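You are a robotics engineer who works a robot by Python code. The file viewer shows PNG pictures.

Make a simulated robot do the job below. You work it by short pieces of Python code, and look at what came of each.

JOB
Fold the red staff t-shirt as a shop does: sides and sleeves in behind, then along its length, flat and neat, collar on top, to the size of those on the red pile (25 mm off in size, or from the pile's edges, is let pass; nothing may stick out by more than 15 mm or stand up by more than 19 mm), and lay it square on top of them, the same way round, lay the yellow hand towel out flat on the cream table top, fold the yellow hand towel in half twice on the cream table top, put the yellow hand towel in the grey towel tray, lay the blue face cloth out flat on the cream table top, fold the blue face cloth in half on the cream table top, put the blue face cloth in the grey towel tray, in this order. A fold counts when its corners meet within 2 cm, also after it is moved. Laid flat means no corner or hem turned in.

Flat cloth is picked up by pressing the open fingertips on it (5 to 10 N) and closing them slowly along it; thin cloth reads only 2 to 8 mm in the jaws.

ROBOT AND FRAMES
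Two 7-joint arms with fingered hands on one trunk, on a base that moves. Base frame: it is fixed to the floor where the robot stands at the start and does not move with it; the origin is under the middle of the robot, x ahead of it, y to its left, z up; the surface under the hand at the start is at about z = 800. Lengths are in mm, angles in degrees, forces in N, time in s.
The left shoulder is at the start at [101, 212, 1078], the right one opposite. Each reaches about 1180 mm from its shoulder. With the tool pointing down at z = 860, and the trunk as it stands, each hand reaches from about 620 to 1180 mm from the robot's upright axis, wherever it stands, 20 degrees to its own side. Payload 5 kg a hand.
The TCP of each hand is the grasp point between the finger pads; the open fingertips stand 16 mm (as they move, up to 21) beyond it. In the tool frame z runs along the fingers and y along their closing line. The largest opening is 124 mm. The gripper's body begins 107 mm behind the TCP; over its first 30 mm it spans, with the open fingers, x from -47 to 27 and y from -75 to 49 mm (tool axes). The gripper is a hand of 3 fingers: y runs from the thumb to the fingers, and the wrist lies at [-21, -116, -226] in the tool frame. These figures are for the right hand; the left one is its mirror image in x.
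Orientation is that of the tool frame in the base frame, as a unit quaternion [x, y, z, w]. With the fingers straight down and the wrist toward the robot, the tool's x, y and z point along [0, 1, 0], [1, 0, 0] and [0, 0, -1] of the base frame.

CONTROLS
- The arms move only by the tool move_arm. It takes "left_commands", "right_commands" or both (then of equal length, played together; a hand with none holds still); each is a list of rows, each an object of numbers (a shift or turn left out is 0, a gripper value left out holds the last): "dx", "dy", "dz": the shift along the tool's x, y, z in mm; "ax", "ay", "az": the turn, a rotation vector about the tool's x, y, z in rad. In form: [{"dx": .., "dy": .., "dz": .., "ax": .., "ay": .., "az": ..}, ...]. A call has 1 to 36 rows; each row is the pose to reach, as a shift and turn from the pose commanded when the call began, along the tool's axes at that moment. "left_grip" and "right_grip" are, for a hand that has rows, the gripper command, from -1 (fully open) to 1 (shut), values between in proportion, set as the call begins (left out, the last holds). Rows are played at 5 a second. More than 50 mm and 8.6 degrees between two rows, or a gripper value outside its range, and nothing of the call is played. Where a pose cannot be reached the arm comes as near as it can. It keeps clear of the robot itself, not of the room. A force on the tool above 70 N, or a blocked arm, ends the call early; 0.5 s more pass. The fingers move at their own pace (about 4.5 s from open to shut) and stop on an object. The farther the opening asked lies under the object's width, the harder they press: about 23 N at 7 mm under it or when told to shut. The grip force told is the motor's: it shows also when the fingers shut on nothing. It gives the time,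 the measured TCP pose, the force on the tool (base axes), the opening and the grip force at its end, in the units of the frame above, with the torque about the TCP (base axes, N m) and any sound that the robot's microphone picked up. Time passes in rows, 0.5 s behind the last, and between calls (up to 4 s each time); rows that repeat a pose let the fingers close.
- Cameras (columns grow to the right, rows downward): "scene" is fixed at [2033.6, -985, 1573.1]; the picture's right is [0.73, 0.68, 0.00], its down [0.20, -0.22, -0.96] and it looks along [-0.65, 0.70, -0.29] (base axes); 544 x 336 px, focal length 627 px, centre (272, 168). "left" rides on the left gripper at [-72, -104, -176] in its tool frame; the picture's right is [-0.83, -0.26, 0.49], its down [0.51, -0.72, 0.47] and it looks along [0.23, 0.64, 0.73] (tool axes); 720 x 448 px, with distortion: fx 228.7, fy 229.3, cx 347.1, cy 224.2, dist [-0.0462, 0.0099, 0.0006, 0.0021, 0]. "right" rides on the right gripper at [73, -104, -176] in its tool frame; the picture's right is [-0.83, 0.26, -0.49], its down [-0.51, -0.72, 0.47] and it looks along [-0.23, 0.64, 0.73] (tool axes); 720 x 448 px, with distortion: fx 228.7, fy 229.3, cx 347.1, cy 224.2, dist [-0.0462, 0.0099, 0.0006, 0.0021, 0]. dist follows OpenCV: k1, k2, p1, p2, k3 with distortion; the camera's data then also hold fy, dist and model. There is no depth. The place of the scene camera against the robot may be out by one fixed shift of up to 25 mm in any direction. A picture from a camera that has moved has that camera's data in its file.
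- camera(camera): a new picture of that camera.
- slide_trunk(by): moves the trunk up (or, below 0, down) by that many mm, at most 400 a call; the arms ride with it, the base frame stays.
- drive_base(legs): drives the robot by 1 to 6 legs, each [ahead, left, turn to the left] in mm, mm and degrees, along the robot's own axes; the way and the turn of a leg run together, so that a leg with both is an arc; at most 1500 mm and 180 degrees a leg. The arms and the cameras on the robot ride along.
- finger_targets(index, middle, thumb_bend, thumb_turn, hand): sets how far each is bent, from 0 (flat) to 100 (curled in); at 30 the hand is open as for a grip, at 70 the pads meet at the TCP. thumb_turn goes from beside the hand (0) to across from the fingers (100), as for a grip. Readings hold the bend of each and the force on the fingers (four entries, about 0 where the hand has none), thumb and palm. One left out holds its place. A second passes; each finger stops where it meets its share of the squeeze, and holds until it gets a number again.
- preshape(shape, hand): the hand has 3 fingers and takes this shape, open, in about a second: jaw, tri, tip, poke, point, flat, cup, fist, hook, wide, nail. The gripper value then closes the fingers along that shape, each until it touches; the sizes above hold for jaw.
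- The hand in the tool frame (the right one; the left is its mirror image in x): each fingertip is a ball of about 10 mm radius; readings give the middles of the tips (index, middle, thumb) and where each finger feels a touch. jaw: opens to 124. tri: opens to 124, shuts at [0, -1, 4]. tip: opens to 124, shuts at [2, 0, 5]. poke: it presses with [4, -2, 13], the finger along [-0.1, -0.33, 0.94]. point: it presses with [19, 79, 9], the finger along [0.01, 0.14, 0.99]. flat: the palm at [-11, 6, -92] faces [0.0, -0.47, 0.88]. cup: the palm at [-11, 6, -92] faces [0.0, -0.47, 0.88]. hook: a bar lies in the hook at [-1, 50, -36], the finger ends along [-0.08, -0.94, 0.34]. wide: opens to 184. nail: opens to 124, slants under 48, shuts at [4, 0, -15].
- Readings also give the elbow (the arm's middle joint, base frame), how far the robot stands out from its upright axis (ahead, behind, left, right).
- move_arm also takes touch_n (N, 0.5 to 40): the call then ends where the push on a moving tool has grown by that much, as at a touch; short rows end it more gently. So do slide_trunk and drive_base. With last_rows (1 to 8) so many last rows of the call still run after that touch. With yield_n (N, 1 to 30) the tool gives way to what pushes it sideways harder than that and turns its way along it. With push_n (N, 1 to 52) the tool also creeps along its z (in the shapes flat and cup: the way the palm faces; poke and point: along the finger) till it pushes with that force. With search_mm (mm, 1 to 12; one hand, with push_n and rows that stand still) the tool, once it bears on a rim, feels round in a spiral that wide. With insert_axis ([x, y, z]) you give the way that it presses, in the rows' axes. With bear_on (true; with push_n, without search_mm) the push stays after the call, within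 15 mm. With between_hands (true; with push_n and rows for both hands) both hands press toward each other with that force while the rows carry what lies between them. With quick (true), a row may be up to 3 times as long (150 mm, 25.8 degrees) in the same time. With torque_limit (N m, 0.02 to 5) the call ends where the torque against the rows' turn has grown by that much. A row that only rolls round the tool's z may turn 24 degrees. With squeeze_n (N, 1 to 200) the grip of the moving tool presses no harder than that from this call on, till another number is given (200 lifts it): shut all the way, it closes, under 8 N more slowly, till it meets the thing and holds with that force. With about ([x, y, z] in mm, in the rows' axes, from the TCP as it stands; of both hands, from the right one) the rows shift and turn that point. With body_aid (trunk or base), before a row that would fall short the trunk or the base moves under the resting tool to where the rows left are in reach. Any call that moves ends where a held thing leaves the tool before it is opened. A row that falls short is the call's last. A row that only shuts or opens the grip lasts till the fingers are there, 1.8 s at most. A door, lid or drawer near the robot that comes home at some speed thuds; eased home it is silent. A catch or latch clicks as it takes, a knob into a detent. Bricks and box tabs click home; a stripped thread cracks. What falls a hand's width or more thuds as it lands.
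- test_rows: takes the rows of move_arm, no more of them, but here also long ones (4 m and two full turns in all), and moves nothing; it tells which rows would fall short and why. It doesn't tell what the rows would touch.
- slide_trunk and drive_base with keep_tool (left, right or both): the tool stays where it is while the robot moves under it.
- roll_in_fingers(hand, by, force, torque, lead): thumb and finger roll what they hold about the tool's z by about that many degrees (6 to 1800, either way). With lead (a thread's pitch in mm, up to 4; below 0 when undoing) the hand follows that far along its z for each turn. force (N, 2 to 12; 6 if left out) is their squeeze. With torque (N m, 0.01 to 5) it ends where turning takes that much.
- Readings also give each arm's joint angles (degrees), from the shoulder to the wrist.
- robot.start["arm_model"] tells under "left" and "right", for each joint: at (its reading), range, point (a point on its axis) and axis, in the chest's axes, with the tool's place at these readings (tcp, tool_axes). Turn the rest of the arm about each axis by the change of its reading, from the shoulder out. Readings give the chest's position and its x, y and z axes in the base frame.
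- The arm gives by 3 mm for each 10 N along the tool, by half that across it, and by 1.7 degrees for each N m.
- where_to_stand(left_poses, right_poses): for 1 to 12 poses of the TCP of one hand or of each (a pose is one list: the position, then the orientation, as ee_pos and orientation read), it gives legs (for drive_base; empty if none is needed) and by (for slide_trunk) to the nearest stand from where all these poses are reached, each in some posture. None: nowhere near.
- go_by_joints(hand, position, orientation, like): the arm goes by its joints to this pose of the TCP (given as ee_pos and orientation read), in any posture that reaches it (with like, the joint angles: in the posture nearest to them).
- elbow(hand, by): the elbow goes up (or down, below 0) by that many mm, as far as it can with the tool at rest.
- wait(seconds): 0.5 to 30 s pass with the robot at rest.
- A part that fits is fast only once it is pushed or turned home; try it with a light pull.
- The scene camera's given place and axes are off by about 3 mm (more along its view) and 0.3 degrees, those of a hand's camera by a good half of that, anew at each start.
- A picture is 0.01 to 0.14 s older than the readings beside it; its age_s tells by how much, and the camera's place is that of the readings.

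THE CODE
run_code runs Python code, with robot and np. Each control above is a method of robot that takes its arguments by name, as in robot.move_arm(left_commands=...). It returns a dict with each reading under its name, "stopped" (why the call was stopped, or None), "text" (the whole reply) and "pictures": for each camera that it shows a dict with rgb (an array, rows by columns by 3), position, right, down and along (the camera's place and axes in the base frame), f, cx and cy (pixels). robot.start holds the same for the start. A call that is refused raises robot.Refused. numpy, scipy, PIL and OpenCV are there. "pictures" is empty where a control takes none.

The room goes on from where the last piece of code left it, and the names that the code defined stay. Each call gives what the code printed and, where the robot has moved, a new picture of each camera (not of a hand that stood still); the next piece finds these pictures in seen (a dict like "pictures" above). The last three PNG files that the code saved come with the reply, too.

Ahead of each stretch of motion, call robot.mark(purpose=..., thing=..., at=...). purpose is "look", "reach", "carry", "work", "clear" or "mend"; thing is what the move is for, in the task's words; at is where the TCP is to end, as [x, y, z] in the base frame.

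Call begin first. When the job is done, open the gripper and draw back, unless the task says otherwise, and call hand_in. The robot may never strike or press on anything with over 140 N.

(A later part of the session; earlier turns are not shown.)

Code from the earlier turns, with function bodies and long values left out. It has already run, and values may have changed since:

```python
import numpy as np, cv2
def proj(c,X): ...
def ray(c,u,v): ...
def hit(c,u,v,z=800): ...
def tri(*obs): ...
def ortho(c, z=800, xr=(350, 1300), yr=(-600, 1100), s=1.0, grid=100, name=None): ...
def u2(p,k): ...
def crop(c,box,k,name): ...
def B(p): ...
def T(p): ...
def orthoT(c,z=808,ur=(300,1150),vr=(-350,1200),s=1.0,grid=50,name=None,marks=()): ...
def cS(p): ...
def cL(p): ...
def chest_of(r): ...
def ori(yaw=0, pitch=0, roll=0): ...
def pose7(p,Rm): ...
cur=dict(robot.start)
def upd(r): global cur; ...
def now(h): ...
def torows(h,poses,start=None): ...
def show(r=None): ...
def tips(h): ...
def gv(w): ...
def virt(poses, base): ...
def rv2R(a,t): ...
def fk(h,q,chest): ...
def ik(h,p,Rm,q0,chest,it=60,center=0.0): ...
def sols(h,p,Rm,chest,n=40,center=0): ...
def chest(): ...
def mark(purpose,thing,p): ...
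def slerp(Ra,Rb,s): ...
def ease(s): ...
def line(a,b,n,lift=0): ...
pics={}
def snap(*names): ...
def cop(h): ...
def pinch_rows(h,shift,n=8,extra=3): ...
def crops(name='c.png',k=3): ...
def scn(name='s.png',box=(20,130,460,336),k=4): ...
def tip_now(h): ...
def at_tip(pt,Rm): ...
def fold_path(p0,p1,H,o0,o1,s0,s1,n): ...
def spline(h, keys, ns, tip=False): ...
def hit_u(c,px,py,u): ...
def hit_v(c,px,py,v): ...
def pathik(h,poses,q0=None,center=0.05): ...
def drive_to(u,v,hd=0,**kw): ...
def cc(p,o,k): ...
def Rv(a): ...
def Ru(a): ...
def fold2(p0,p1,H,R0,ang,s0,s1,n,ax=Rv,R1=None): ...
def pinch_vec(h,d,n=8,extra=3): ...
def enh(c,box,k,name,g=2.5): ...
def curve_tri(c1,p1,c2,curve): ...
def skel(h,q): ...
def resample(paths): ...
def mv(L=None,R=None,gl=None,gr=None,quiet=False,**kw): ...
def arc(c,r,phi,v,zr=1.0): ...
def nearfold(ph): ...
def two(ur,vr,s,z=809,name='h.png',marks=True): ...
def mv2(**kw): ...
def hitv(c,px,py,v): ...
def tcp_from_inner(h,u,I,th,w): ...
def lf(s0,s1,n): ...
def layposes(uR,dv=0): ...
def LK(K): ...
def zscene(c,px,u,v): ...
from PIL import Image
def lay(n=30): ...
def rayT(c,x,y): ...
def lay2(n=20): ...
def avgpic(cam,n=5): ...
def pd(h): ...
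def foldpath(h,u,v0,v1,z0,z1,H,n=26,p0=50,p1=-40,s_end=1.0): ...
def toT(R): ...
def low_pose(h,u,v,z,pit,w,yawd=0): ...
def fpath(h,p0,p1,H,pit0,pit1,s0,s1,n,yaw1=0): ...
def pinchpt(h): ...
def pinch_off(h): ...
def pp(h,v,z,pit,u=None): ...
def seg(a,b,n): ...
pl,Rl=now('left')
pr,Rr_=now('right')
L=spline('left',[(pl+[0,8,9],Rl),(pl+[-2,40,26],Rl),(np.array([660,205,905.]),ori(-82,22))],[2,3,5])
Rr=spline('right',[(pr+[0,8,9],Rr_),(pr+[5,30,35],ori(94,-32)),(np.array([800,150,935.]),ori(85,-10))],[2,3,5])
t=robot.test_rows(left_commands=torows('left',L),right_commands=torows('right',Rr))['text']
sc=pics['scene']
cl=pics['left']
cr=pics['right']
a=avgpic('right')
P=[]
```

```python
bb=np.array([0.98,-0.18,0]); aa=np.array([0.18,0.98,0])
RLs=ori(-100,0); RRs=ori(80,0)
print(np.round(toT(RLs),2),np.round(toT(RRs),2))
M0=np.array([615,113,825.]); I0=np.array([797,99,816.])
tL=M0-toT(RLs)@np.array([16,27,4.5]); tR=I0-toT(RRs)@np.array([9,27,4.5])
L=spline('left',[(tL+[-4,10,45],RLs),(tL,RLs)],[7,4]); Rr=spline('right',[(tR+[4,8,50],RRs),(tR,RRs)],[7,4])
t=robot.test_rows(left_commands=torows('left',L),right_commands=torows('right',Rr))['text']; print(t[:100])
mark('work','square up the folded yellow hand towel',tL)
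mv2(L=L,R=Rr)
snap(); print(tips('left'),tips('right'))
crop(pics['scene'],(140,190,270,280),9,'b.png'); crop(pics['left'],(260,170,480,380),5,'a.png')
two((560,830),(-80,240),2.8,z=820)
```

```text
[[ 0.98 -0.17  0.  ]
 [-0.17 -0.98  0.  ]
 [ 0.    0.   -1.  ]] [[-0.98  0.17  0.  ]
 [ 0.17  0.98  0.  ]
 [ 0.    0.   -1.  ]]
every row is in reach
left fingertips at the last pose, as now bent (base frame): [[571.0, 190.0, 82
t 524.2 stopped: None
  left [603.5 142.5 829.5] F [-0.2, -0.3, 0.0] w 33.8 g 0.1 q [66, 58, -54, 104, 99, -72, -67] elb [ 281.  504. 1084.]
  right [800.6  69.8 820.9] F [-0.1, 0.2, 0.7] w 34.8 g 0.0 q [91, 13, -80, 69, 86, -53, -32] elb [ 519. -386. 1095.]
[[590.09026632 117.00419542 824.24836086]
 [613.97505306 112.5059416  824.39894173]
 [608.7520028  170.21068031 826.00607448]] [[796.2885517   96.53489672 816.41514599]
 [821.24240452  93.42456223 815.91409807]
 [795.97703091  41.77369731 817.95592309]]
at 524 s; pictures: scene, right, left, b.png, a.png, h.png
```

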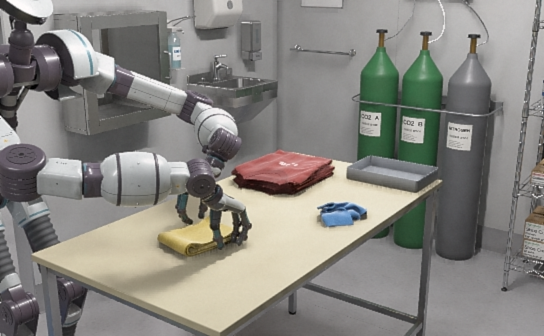

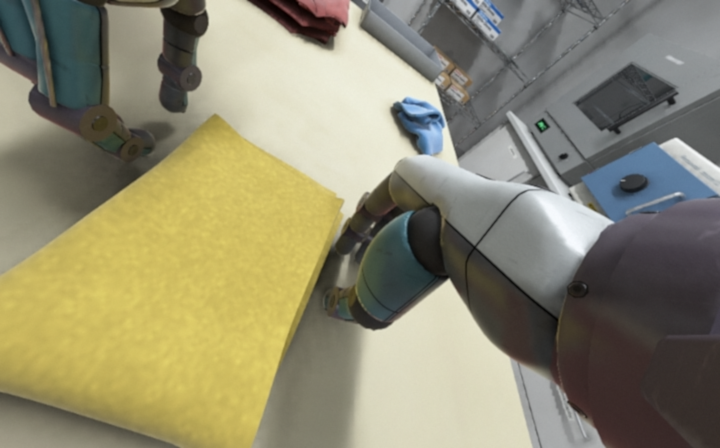

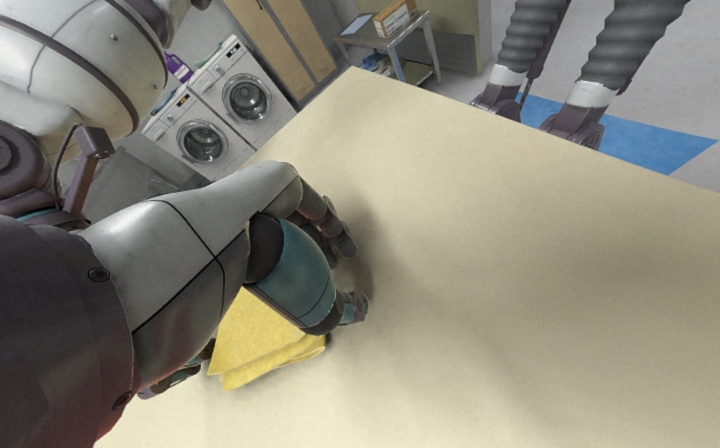

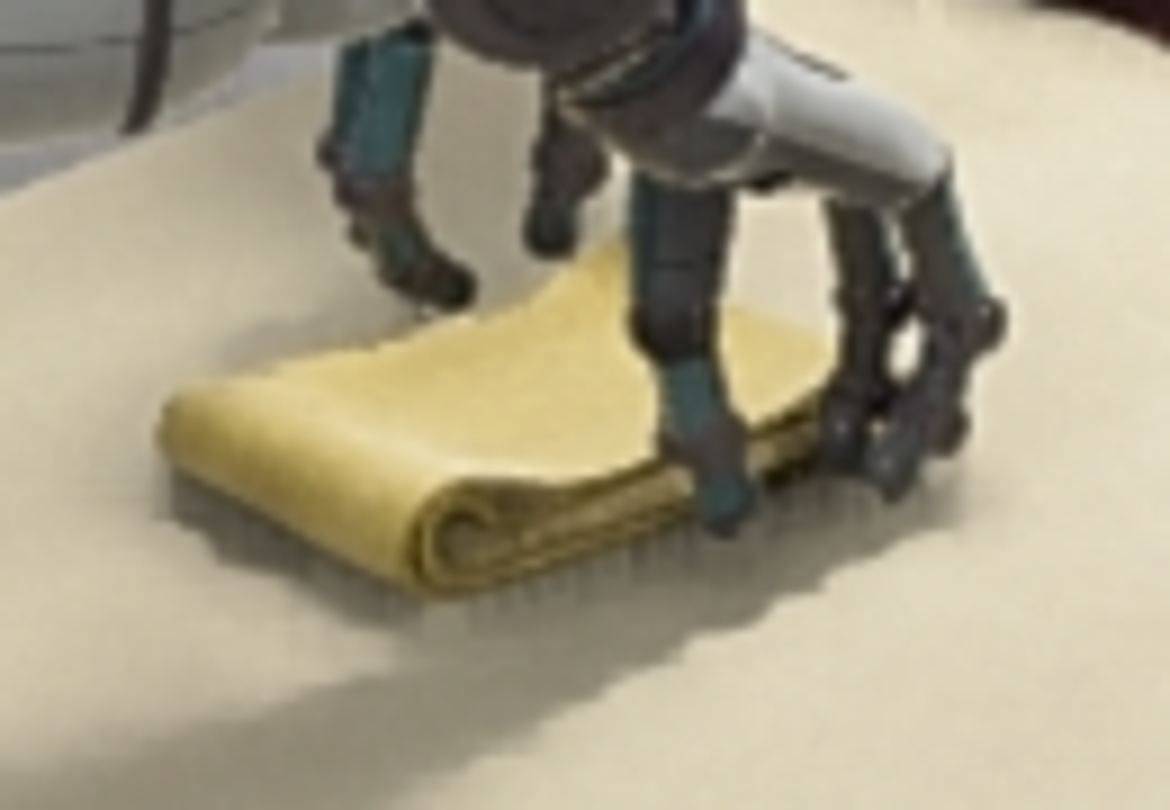

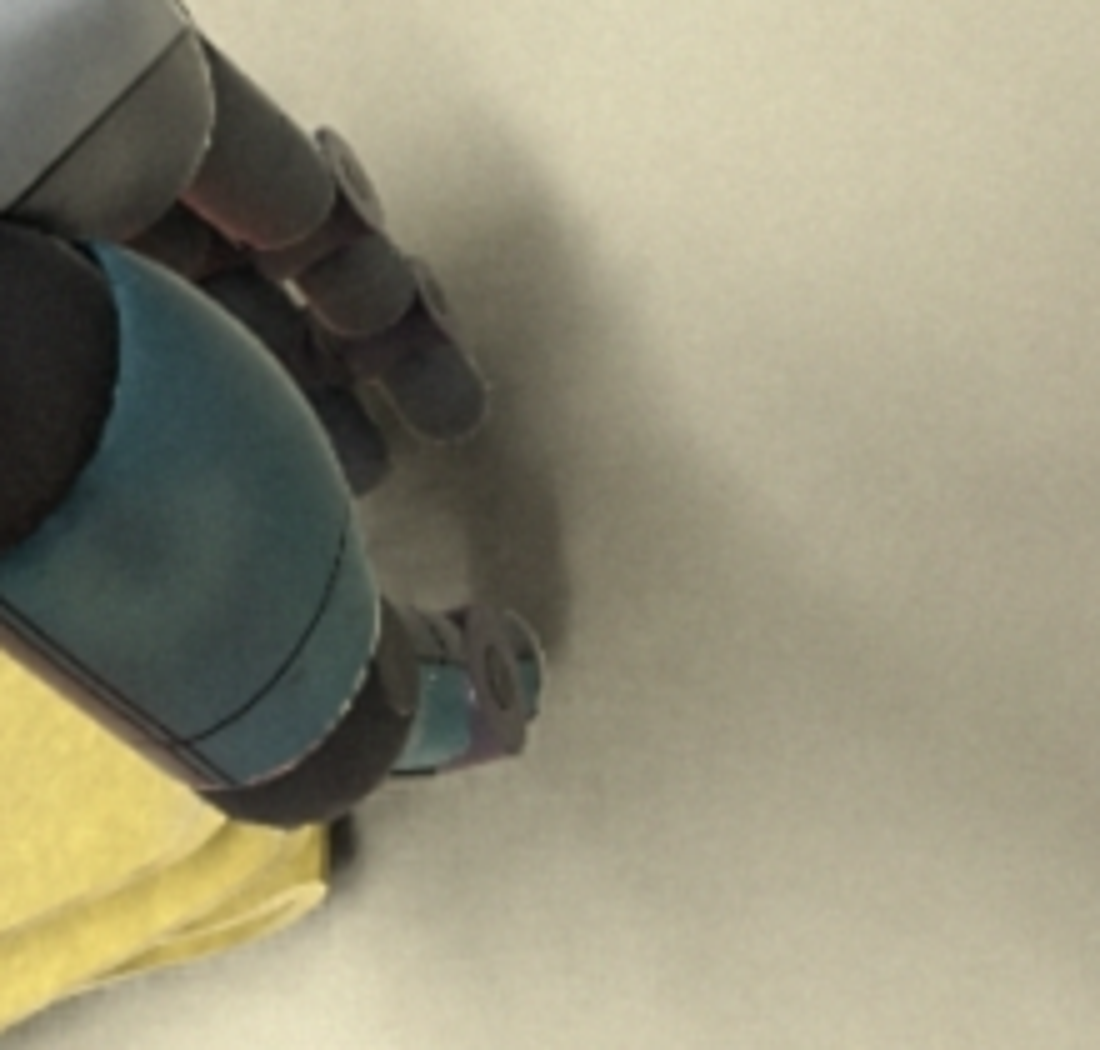

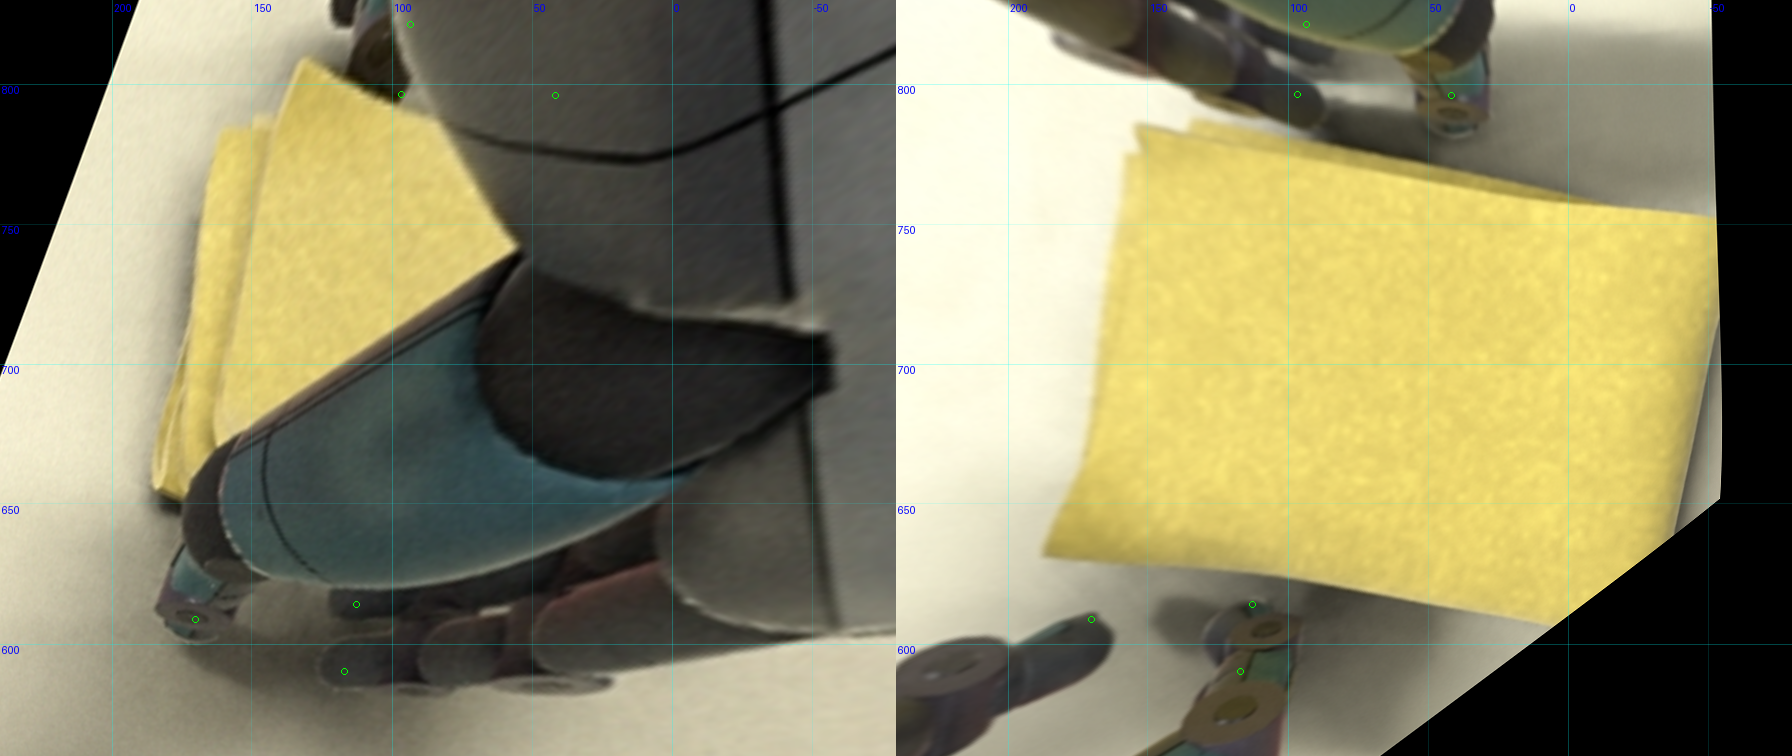

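```python
pl,Rl=now('left'); pr,Rr_=now('right')
L=seg((pl,Rl),pl+bb*20+[0,0,-1],6); Rr=seg((pr,Rr_),pr-bb*2.5+[0,0,-1],6)
mv2(L=L,R=Rr)
snap()
crop(pics['scene'],(140,190,270,280),9,'b.png')
two((560,830),(-80,240),2.8,z=820)
```

```text
t 525.8 stopped: None
  left [623.7 138.6 828. ] F [-0.6, -0.6, -0.1] w 34.0 g 0.2 q [67, 56, -54, 101, 99, -73, -67] elb [ 296.  492. 1077.]
  right [798.2  71.3 819.4] F [0.0, 0.3, 0.6] w 34.8 g 0.2 q [91, 13, -81, 69, 86, -52, -32] elb [ 518. -387. 1094.]
at 526 s; pictures: scene, left, b.png, h.png
```

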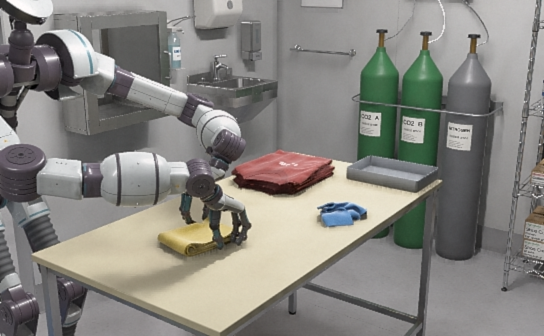

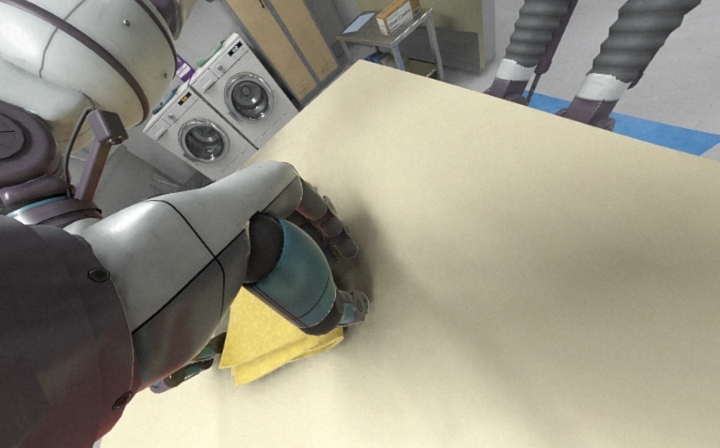

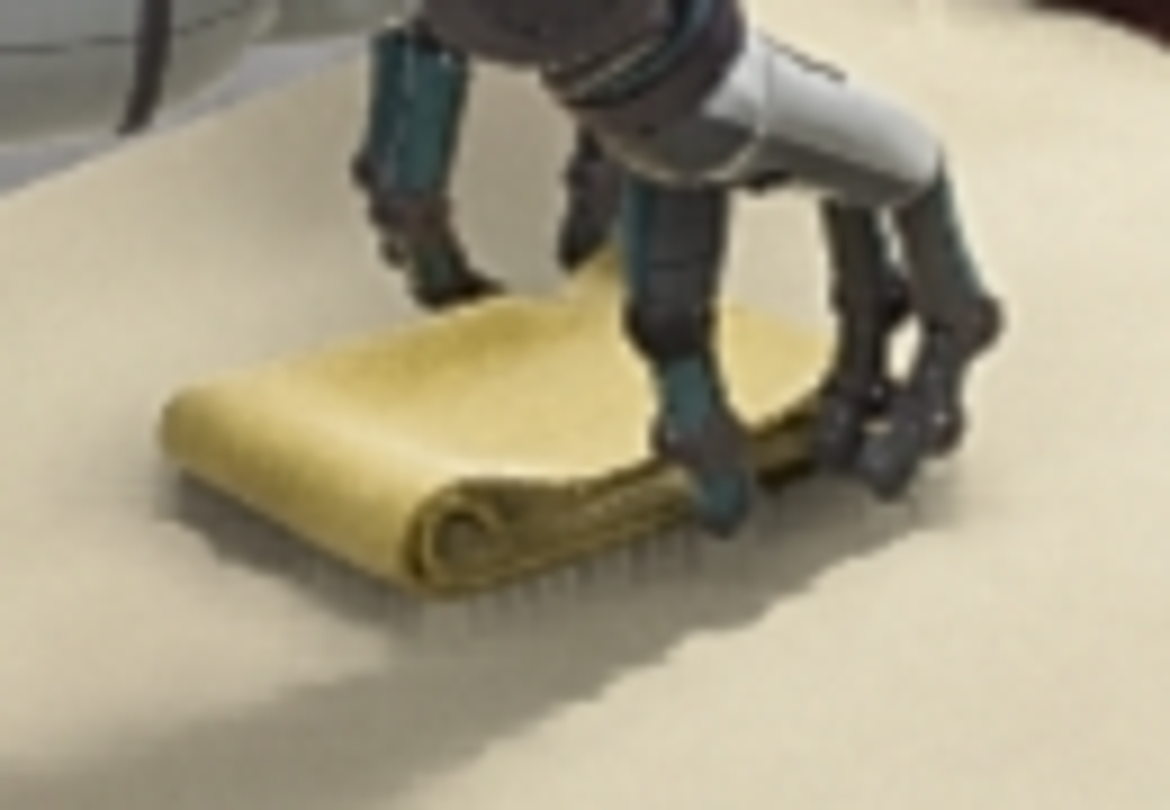

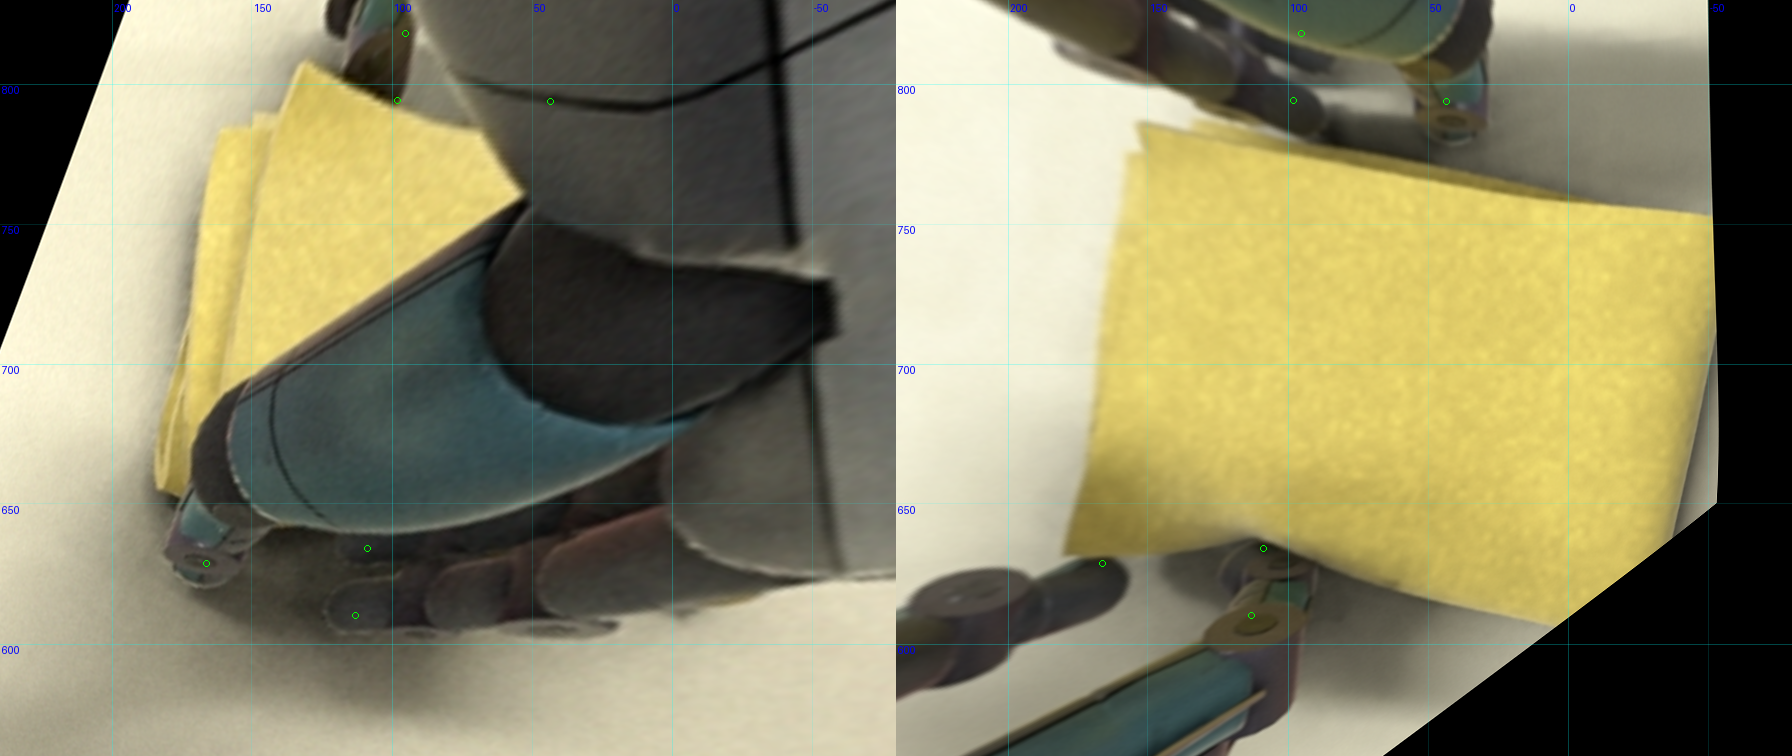

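```python
pl,Rl=now('left'); pr,Rr_=now('right')
RLa=ori(-100,35); 
Th=np.array([677,177.5,817.]); tL=Th-toT(RLa)@np.array([0,-27.5,3.5])
RRp=ori(80,0)
Pk=np.array([766,155.5,806.]); tR=Pk-toT(RRp)@np.array([4,-2,13.])
L=spline('left',[(pl-bb*8+[0,0,25],Rl),(tL+[-5,6,45],RLa)],[4,7]); Rr=spline('right',[(pr+bb*5+[0,0,30],Rr_),(tR+[3,4,65],RRp)],[4,7])
t=robot.test_rows(left_commands=torows('left',L+[(tL,RLa)]),right_commands=torows('right',Rr+[(tR,RRp)]))['text']; print(t[:200])
mark('mend','corners of the folded yellow hand towel',tR)
mv2(L=L,R=Rr)
r=robot.preshape(shape='poke',hand='right'); upd(r)
snap(); print(tips('left'),tips('right'),now('right')[0])
two((600,830),(60,240),4.5,z=820)
```

```text
every row is in reach
left fingertips at the last pose, as now bent (base frame): [[638.0, 216.0, 848.0], [663.0, 214.0, 848.0], [649.0, 261.0, 817.0]]
right fingertips at the last pose, as now bent (
t 528.4 stopped: None
  left [668.  163.1 881.3] F [-1.1, -0.1, -1.4] w 34.0 g 0.0 q [61, 52, -42, 80, 133, -84, -91] elb [ 296.  470. 1039.]
  right [773.3 160.1 884.7] F [0.0, 0.1, 0.6] w 34.8 g 0.1 q [95, 6, -81, 70, 84, -55, -23] elb [ 536. -331. 1126.]
[[654.54214764 139.74103058 892.74703088]
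 [678.43343237 135.31052915 893.3102105 ]
 [672.07930288 183.77639113 862.15920312]] [[774.02755981 175.05847921 878.86441198]
 [785.23053664 153.56252976 939.52994971]
 [729.44116888 213.26218705 923.78868661]] [773.18245635 160.25822659 884.9       ]
at 530 s; pictures: scene, right, left, h.png
```

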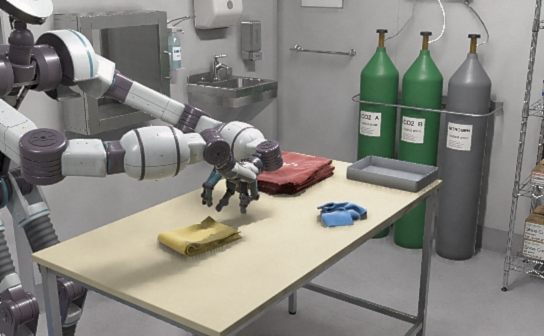

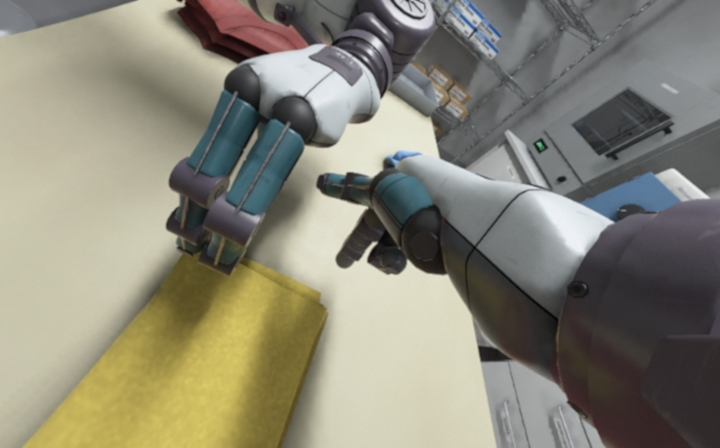

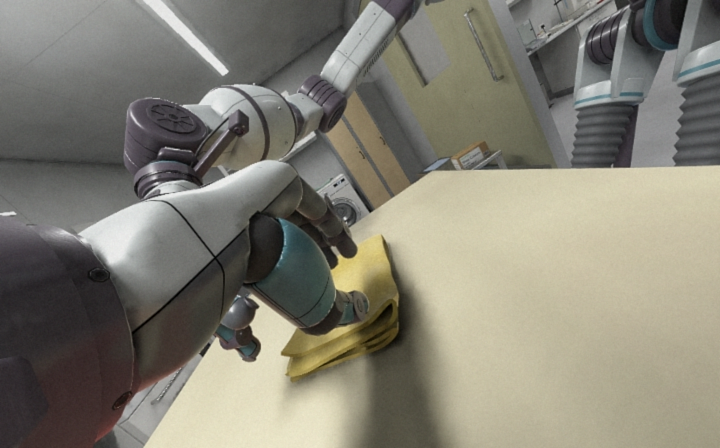

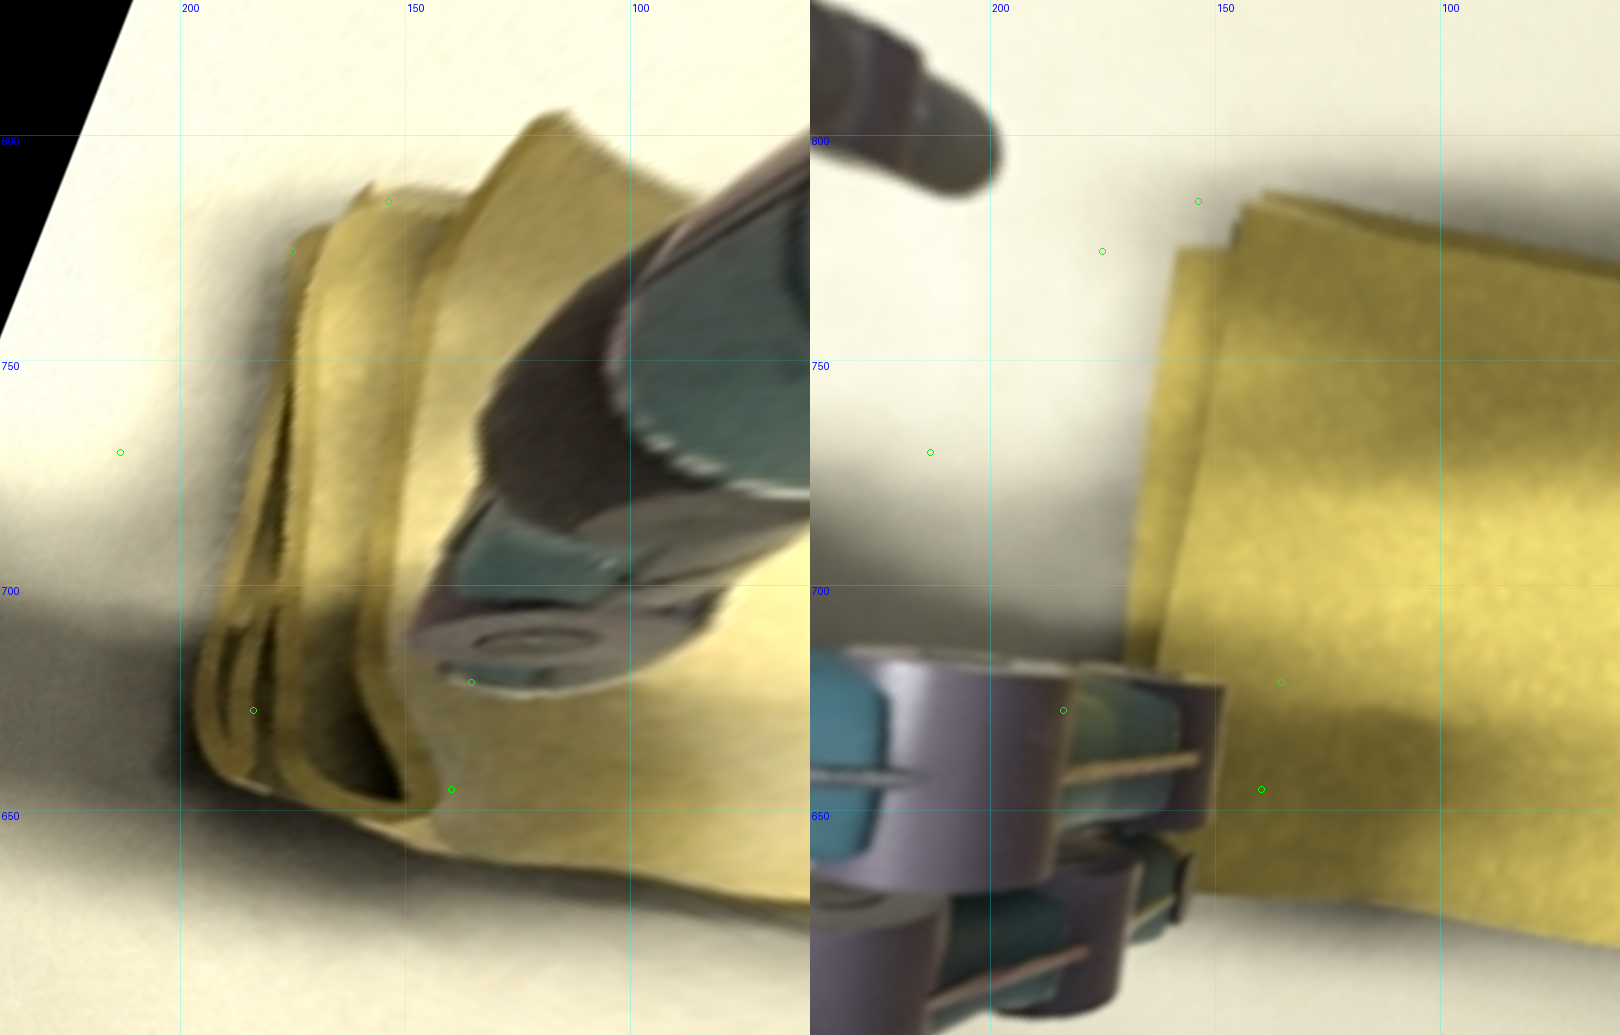

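```python
sc=pics['scene']; cl=pics['left']; cr=pics['right']
print(T(np.array(cl['position'])),T(np.array(cr['position'])))
a=avgpic('left'); Image.fromarray(np.clip((a-30)*1.5,0,255).astype(np.uint8)).crop((270,335,330,390)).resize((1080,990),Image.LANCZOS).save('a.png')
a=avgpic('right'); Image.fromarray(np.clip((a-40)*1.5,0,255).astype(np.uint8)).crop((295,275,345,325)).resize((1000,1000),Image.LANCZOS).save('b.png')
a=avgpic('scene'); Image.fromarray(a.astype(np.uint8)).crop((220,220,250,245)).resize((1080,900),Image.LANCZOS).save('c.png')
```

```text
[629.17891337 359.98153422 966.        ] [ 684.72623658   69.63010081 1061.1       ]
at 530 s; pictures: a.png, b.png, c.png
```

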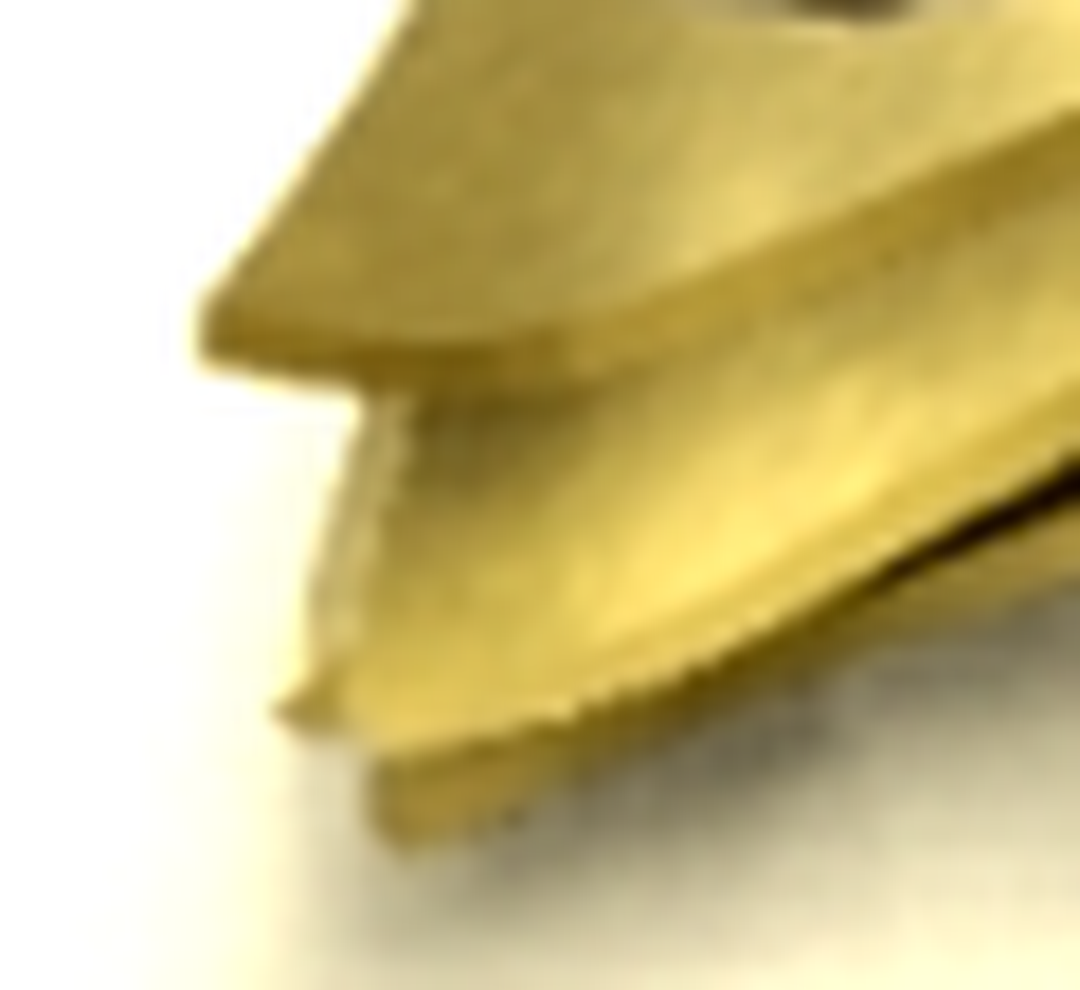

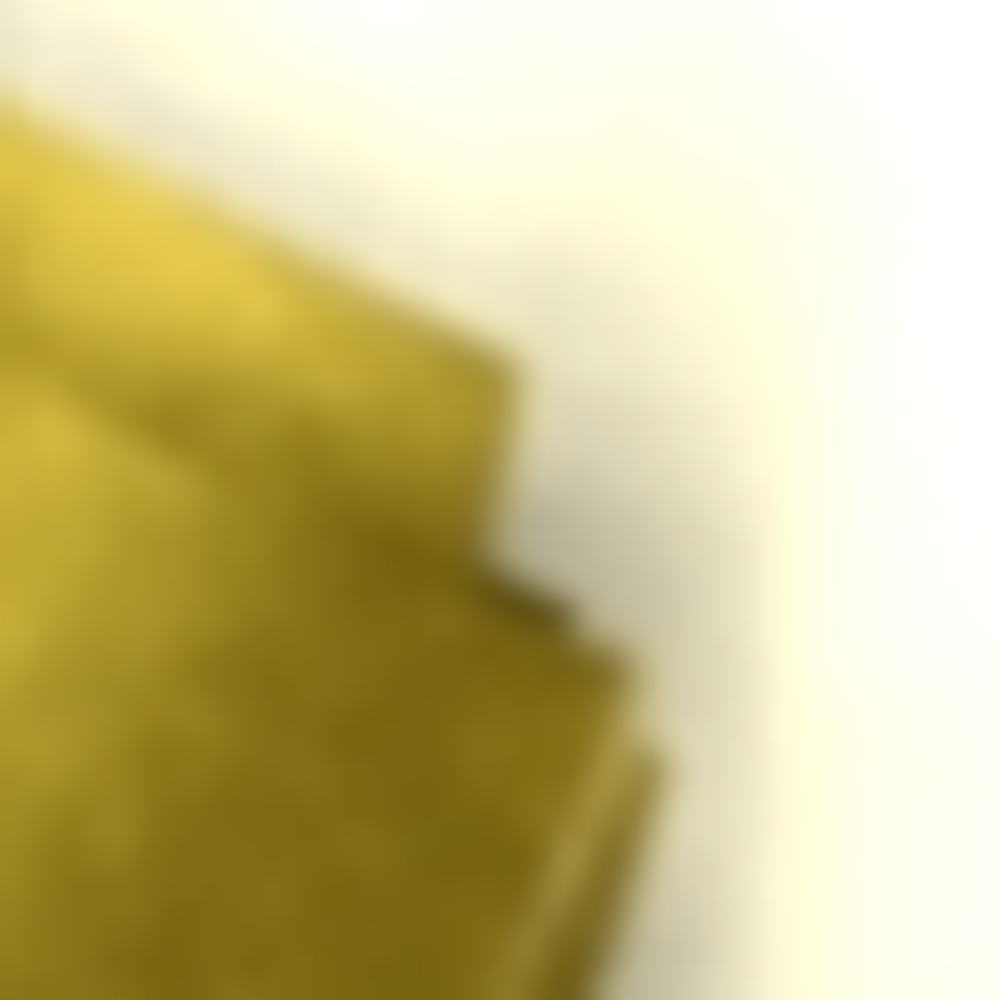

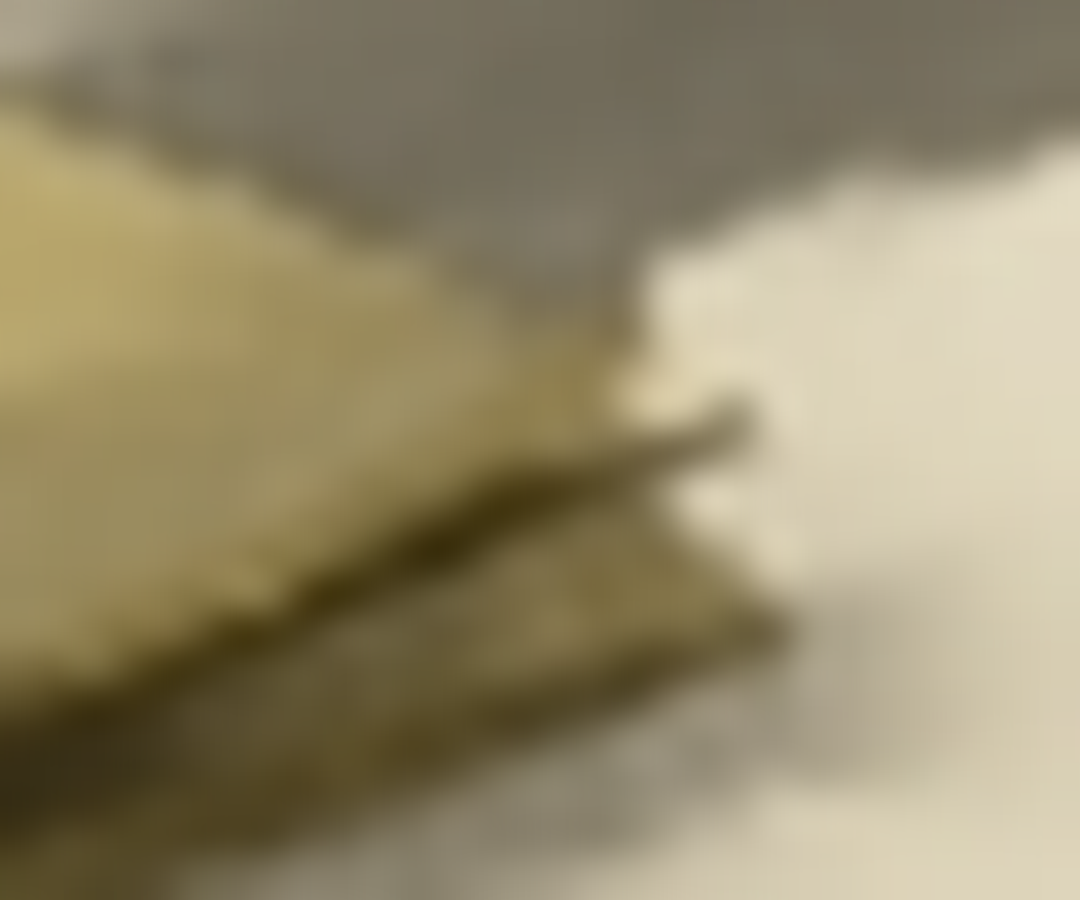

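```python
def lp(x,y): return (cl,270+x/18-0.5,335+y/18-0.5)
def rp(x,y): return (cr,295+x/20-0.5,275+y/20-0.5)
for nm,l_,r_ in [('top',(200,335),(635,665)),('second',(320,690),(525,365)),('second b',(280,712),(525,365)),('third',(275,712),(668,760)),('third b',(380,800),(668,760)),('bottom',(395,830),(585,610))]:
    X,res=tri(lp(*l_),rp(*r_)); print(nm,np.round(T(X),1),np.round(res,1))
for l_ in [(275,712),(380,790),(395,840)]:
    o,d=rayT(*lp(*l_)); print(l_,[np.round(o+d*(z-o[2])/d[2]) for z in (805,811,822)])
for r_ in [(525,365),(668,760),(585,610)]:
    o,d=rayT(*rp(*r_)); print(r_,[np.round(o+d*(z-o[2])/d[2]) for z in (805,811,822)])
```

```text
top [783.4 141.7 833.1] [3.9 3.9]
second [779.4 160.4 820.6] [4.4 4.4]
second b [780.4 161.  820.9] [5.6 5.6]
third [796.1 144.2 809.3] [3.7 3.7]
third b [797.  145.4 801.1] [1.2 1.2]
bottom [790.5 152.4 803.9] [2.6 2.6]
(275, 712) [array([806., 137., 805.]), array([799., 146., 811.]), array([787., 161., 822.])]
(380, 790) [array([795., 149., 805.]), array([788., 157., 811.]), array([777., 172., 822.])]
(395, 840) [array([793., 154., 805.]), array([786., 162., 811.]), array([775., 176., 822.])]
(525, 365) [array([781., 164., 805.]), array([779., 162., 811.]), array([774., 158., 822.])]
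(668, 760) [array([794., 144., 805.]), array([792., 142., 811.]), array([787., 139., 822.])]
(585, 610) [array([787., 151., 805.]), array([785., 149., 811.]), array([781., 145., 822.])]
at 530 s; pictures: none, as the robot has not moved
```

```python
RLg=ori(-101,-10)
L=spline('left',[(np.array([680,60,905.]),ori(-100,12)),(np.array([690,-33,875.]),RLg)],[7,7])
Rr=spline('right',[(np.array([850,120,930.]),ori(72,0)),(np.array([900,20,950.]),ori(62,0))],[5,9])
t=robot.test_rows(left_commands=torows('left',L),right_commands=torows('right',Rr))['text']; print(t[:100])
mark('mend','yellow hand towel, second fold',[690,-33,825])
mv2(L=L,R=Rr,gl=gv(40))
snap(); print(tips('left'))
two((560,830),(-110,210),2.8,z=822)
```

```text
every row is in reach
left fingertips at the last pose, as now bent (base frame): [[678.0, 29.0, 865
t 533.4 stopped: None
  left [689.9 -32.5 874.8] F [0.0, -0.3, -0.2] w 38.8 g 0.1 q [83, 37, -66, 96, 86, -78, -48] elb [ 436.  371. 1081.]
  right [899.7  20.9 951.1] F [0.0, 0.4, 0.9] w 0.0 g 0.0 q [100, 14, -78, 63, 85, -56, -18] elb [ 542. -394. 1171.]
[[675.57773506 -58.88893554 865.13124756]
 [700.30401629 -64.28969293 864.98013209]
 [695.70774449  -1.23631249 875.60300838]]
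at 533 s; pictures: scene, right, left, h.png
```

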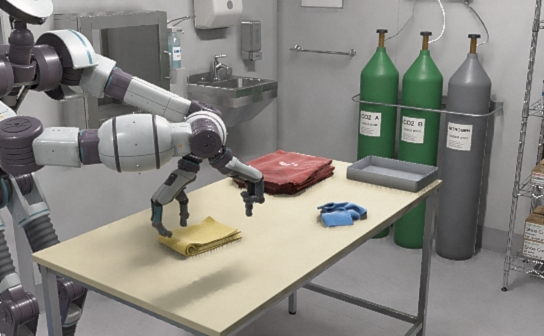

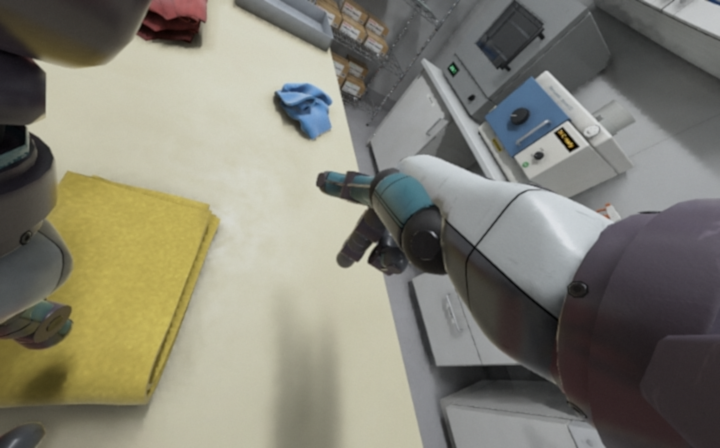

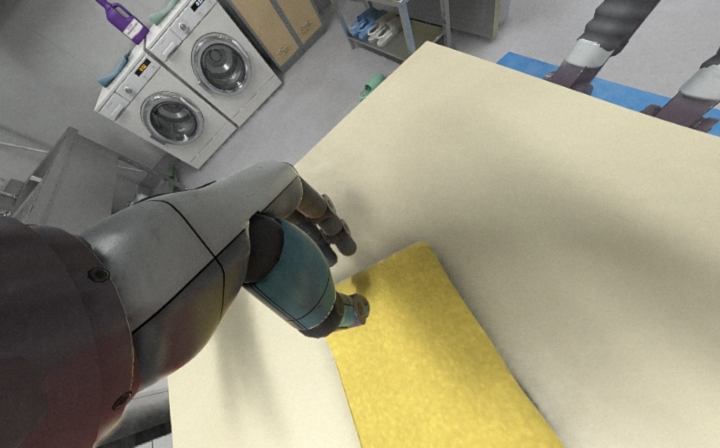

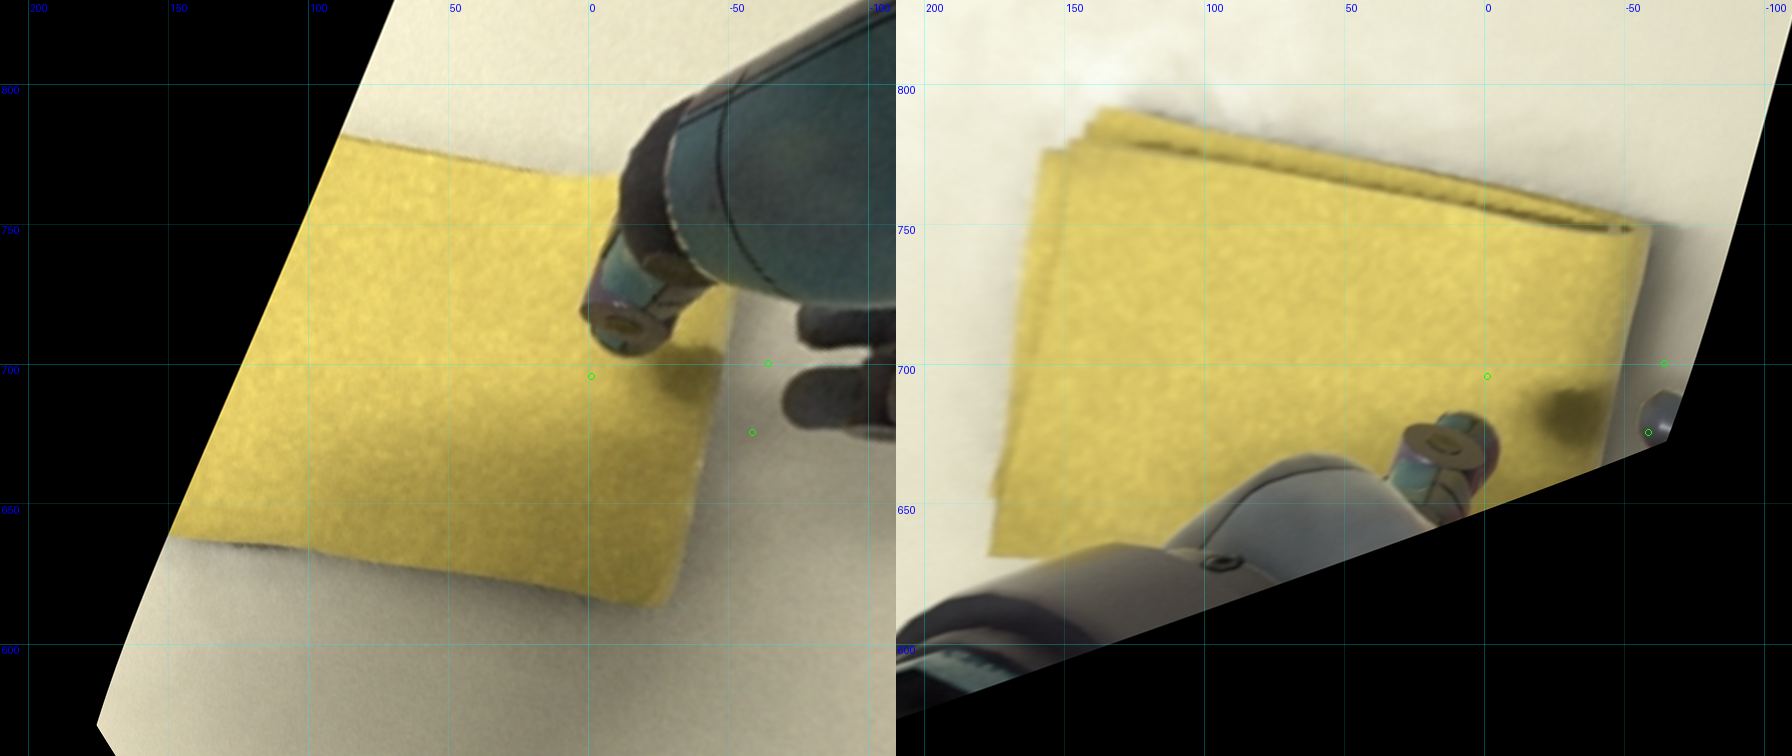

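```python
L=spline('left',[(np.array([689.5,-34,832.]),RLg)],[5])
mv2(L=L)
mv2(L=[L[-1]]*5,push_n=6)
print(tips('left'),cur['left_finger forces'])
mv2(L=pinch_vec('left',aa*8,6,3),gl=1,push_n=5)
print(tips('left'),pd('left'))
snap(); crop(pics['scene'],(140,190,270,280),9,'b.png'); crop(pics['left'],(270,180,470,350),5,'a.png')
```

```text
t 534.9 stopped: None
  left [689.9 -34.3 831.8] F [0.2, -0.6, 0.1] w 38.8 g 0.1 q [80, 36, -67, 94, 84, -76, -51] elb [ 429.  365. 1063.]
  right [899.9  20.6 951.1] F [-0.1, 0.2, 0.7] w 0.0 g 0.0 q [100, 14, -78, 63, 85, -56, -18] elb [ 542. -394. 1171.]
t 536.4 stopped: None
  left [689.5 -32.4 823.8] F [0.3, -0.9, 2.6] w 39.3 g 0.0 q [80, 36, -67, 94, 84, -76, -51] elb [ 428.  364. 1060.]
  right [899.6  20.5 951. ] F [-0.1, 0.1, 0.7] w 0.0 g 0.0 q [100, 14, -78, 63, 85, -56, -18] elb [ 542. -394. 1171.]
[[675.08323661 -58.60474495 813.92995344]
 [699.78864533 -64.09778019 813.70781917]
 [695.60089875  -2.95820363 826.25951058]] [0.0, 0.0, 0.0, 0.0, 0.1, 0.1]
t 538.7 stopped: None
  left [691.5 -24.3 824.3] F [0.1, 0.3, 5.7] w 4.0 g 14.5 q [80, 36, -67, 94, 84, -76, -52] elb [ 426.  368. 1061.]
  right [899.4  20.8 951.3] F [-0.1, 0.2, 0.8] w 0.0 g 0.1 q [100, 14, -78, 63, 85, -56, -18] elb [ 542. -394. 1171.]
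[[682.98813085 -24.54434022 819.61689116]
 [705.50984037 -31.34411527 819.49175239]
 [697.47330822   1.99909737 825.54272932]] [30.8 34.8]
at 539 s; pictures: scene, left, b.png, a.png
```

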